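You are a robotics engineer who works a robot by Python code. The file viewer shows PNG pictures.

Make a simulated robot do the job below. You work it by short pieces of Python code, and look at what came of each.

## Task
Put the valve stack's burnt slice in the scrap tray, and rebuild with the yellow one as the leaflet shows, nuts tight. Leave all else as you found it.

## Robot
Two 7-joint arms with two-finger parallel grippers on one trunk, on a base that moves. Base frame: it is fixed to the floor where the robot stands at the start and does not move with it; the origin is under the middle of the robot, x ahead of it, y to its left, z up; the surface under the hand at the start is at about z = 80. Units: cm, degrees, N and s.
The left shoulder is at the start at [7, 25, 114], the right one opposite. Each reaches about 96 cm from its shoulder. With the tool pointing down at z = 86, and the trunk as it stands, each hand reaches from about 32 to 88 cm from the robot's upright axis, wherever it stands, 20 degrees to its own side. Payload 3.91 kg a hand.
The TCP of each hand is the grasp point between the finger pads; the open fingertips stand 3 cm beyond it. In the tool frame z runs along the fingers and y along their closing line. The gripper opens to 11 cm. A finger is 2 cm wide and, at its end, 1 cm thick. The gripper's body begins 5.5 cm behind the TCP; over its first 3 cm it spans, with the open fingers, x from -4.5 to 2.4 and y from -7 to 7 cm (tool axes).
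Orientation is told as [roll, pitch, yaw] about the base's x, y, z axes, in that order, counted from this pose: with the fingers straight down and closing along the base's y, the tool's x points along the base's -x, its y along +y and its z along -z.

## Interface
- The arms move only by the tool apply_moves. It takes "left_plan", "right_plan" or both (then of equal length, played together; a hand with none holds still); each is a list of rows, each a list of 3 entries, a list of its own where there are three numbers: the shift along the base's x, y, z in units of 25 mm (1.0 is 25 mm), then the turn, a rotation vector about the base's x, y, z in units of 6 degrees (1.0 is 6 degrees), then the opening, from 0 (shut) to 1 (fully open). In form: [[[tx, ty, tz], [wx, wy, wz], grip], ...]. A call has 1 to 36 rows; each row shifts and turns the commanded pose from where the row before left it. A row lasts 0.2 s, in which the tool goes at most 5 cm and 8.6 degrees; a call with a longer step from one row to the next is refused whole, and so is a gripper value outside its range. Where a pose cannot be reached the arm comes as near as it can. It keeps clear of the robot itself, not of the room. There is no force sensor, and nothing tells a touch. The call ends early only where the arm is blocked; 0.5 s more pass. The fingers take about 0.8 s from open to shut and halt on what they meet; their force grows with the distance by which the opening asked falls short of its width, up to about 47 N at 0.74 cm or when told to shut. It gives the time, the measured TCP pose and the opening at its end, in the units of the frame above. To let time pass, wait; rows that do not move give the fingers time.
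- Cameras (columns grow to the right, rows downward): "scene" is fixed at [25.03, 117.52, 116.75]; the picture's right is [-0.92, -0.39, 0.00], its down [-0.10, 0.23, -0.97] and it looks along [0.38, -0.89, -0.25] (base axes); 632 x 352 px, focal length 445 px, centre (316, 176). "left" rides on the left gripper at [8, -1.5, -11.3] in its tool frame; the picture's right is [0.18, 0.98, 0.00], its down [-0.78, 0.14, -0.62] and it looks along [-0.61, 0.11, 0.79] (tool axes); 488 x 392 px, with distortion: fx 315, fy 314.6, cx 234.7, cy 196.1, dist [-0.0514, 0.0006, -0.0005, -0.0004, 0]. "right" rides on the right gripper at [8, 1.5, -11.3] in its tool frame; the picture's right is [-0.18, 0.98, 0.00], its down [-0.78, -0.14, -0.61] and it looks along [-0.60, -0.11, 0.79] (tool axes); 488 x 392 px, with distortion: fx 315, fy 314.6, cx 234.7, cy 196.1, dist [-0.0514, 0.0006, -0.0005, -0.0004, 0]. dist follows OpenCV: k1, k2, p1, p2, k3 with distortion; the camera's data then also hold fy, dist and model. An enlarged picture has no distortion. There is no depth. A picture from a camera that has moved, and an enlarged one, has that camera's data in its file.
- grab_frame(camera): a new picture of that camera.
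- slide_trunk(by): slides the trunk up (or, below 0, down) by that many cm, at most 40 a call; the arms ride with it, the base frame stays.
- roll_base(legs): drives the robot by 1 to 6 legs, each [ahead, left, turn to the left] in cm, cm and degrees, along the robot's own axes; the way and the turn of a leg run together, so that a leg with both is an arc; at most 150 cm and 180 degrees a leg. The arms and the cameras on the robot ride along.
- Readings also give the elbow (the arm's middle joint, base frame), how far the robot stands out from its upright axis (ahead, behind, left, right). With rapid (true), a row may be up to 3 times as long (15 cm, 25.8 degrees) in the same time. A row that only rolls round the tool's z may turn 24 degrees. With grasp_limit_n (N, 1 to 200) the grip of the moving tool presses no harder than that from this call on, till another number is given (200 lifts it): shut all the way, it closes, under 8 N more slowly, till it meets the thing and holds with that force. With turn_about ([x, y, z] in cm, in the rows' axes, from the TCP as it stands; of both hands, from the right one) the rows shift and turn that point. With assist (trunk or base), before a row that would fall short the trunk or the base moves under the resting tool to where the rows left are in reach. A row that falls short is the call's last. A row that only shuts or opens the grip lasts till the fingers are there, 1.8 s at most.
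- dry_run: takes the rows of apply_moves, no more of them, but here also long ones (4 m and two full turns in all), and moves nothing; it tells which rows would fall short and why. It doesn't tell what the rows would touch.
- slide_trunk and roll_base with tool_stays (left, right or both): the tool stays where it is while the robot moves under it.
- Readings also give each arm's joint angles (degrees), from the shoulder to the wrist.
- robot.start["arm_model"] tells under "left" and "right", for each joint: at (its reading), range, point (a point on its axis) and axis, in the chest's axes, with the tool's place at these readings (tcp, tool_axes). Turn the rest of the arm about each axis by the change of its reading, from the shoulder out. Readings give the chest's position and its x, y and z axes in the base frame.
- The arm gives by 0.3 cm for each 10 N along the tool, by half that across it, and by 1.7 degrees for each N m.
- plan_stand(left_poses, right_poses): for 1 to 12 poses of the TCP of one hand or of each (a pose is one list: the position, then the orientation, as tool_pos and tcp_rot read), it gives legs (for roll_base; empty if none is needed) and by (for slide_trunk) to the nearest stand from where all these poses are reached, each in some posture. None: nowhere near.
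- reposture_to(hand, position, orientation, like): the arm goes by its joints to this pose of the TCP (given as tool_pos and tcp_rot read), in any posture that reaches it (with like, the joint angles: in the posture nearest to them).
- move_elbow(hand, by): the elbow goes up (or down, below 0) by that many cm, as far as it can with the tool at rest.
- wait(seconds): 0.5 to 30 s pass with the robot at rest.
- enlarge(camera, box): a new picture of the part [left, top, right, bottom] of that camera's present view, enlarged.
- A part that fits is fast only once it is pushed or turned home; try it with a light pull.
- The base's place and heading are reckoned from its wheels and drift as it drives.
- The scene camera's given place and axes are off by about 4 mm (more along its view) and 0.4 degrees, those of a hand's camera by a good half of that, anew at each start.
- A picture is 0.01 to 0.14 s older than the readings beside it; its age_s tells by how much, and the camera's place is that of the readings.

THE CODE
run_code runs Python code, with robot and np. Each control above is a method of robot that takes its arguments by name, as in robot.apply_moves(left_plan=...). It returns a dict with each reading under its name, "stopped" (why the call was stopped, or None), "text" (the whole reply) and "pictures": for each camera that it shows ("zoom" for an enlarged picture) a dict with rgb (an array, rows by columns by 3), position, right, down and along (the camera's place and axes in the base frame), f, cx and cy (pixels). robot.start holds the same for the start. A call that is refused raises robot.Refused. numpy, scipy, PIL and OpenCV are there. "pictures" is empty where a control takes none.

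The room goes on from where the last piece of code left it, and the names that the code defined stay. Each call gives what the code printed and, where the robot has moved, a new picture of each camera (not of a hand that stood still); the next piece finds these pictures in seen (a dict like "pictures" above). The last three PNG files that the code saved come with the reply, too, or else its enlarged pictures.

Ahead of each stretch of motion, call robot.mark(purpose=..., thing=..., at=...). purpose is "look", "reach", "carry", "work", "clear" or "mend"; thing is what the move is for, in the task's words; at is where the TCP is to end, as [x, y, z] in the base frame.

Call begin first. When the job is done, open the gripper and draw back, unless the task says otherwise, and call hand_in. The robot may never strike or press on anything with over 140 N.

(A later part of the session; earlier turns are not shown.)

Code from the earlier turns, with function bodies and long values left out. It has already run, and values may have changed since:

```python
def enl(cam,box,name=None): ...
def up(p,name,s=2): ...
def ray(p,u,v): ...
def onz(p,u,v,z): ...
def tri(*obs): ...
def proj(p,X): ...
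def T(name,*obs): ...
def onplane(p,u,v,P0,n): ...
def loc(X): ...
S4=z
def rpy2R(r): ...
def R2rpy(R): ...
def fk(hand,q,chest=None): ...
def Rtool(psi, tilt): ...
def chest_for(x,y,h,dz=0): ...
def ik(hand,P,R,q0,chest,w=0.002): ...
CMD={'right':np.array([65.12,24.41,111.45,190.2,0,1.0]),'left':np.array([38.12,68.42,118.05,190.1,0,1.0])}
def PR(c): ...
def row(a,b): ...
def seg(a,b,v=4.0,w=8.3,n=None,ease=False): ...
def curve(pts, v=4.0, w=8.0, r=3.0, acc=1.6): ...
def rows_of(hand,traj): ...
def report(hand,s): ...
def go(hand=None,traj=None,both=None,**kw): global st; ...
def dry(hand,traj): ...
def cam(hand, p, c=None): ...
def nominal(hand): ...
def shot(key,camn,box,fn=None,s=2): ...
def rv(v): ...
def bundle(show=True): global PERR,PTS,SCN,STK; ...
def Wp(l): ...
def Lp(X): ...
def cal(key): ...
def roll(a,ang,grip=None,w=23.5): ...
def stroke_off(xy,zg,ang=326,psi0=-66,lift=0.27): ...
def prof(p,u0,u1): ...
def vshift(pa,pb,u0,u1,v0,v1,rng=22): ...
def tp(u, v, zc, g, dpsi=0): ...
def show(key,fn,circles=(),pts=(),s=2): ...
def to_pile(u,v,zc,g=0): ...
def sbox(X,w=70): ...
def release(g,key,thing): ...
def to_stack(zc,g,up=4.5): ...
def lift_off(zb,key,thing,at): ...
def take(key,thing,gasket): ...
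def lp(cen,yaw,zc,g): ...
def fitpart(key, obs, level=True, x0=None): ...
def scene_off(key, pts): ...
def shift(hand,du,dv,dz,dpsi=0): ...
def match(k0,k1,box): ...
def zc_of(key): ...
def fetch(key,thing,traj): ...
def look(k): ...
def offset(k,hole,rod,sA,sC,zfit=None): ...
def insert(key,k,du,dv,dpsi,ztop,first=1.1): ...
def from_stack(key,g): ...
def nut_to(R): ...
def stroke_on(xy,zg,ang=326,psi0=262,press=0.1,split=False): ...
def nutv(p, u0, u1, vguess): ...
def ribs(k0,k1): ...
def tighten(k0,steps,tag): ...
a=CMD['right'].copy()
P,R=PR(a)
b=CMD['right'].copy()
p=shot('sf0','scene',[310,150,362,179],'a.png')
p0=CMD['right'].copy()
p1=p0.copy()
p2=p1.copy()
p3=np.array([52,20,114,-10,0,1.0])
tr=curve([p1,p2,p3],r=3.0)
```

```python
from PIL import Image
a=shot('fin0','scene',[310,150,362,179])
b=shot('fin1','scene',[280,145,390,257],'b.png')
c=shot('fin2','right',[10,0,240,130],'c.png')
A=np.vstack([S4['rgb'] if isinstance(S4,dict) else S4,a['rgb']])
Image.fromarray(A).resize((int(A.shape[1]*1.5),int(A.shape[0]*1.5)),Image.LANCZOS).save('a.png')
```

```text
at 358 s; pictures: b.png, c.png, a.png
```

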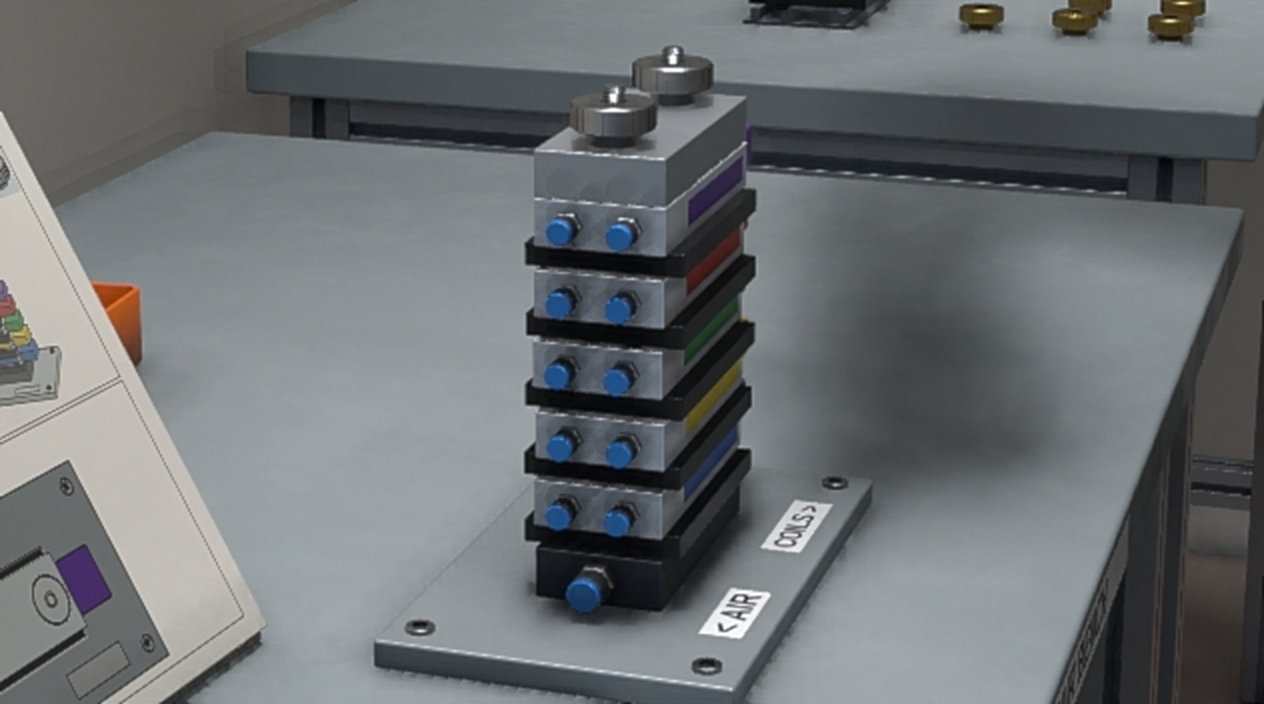

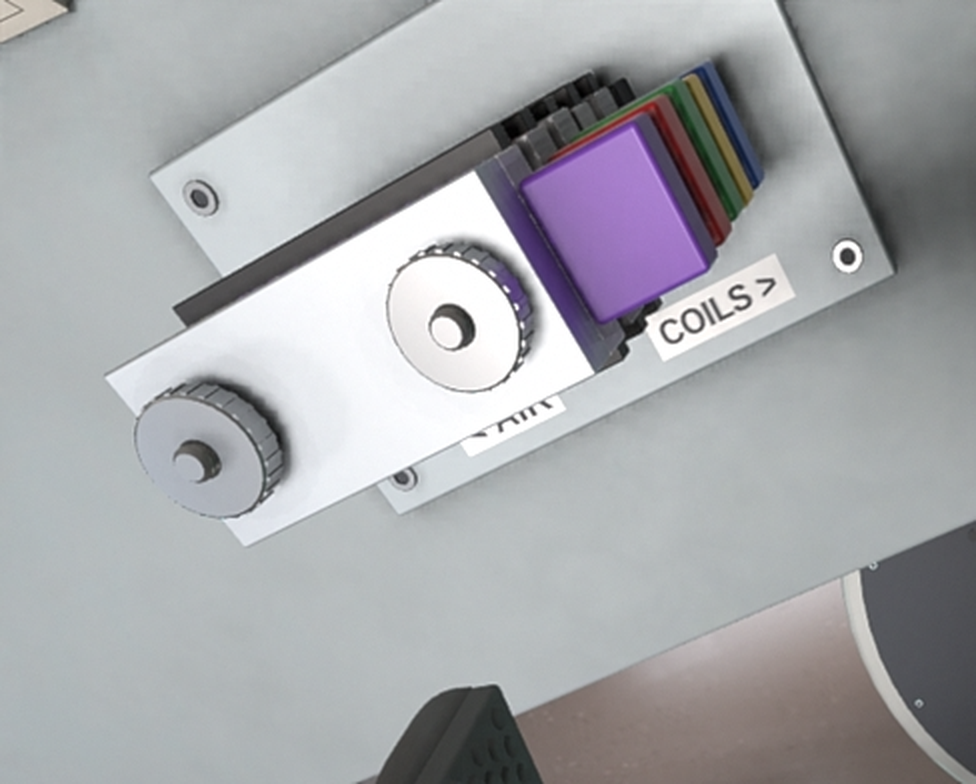

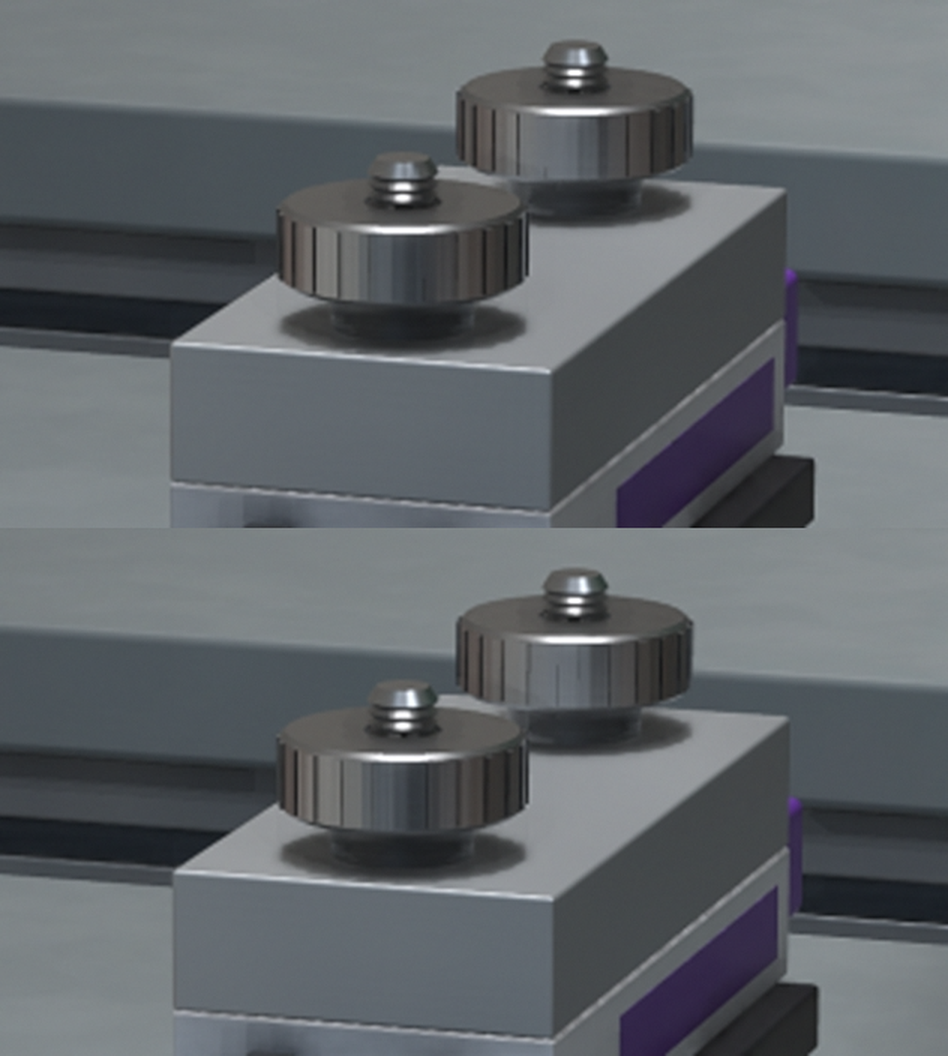

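```python
shot('finL','scene',[0,115,280,352],'a.png')
shot('finL2','scene',[120,255,200,330],'b.png')
r=robot.grab_frame(camera='left')
up(r['pictures']['left'],'c.png',2)
```

```text
at 358 s; pictures: a.png, b.png, c.png
```

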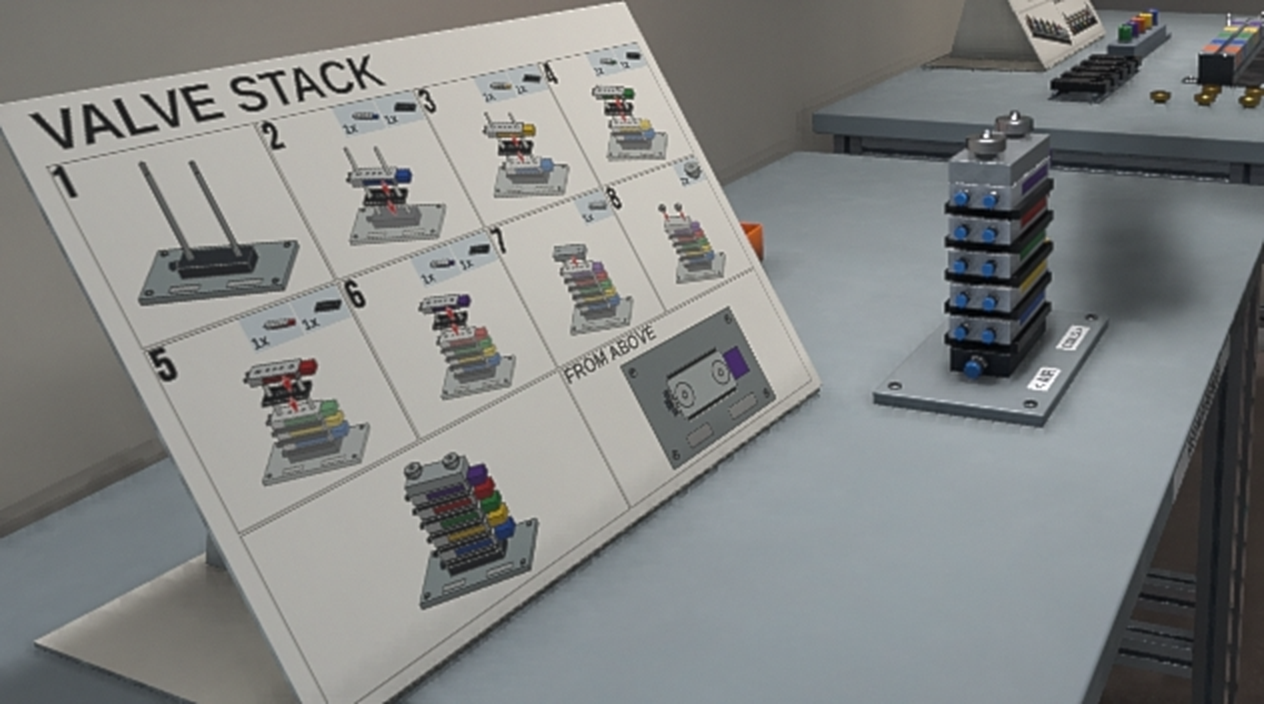

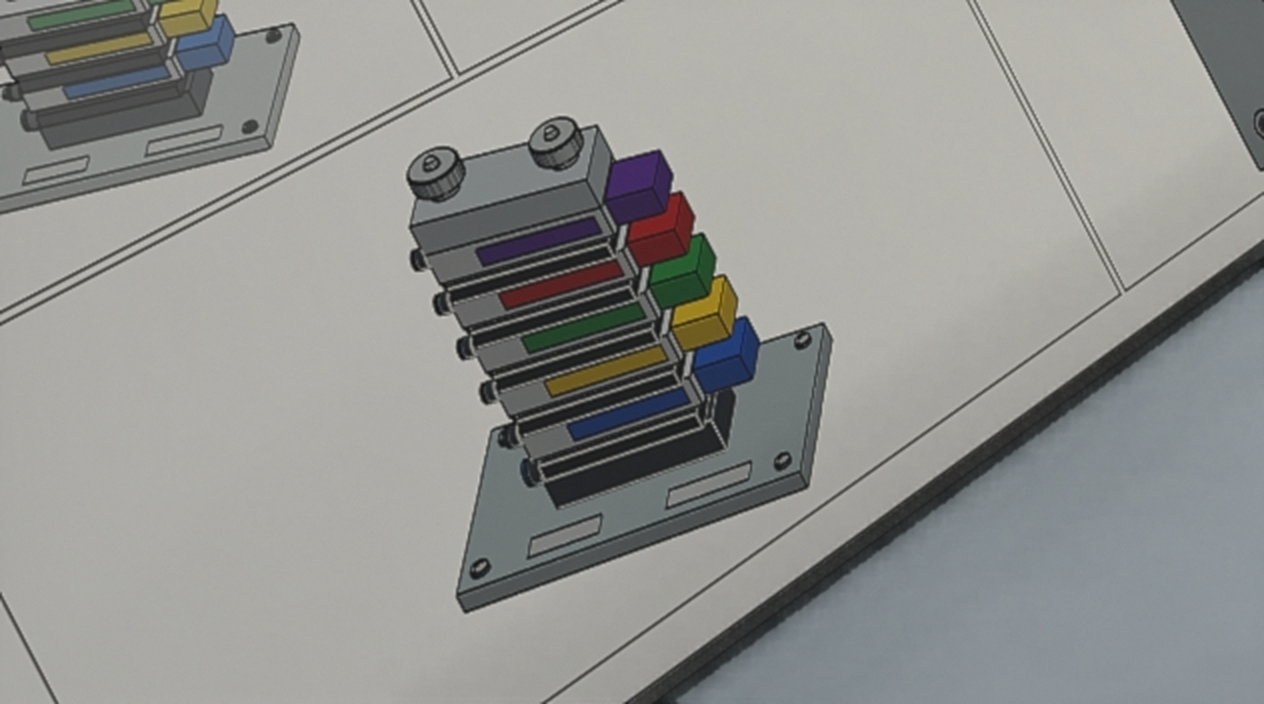

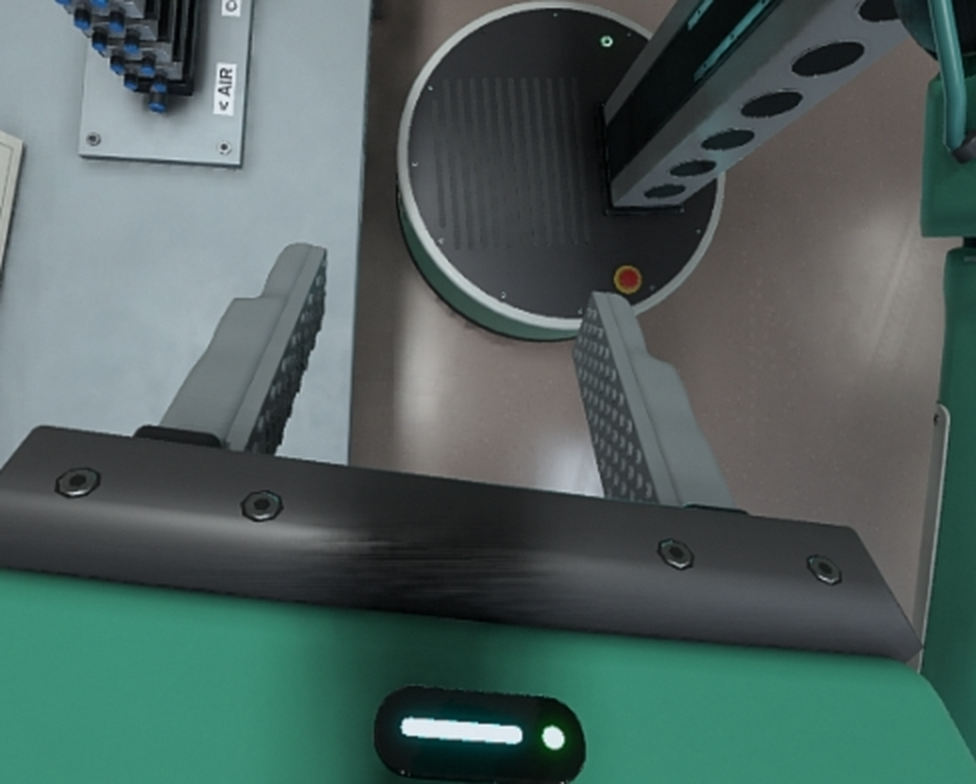

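Request:
hand_in()

```text
Handed in.
```

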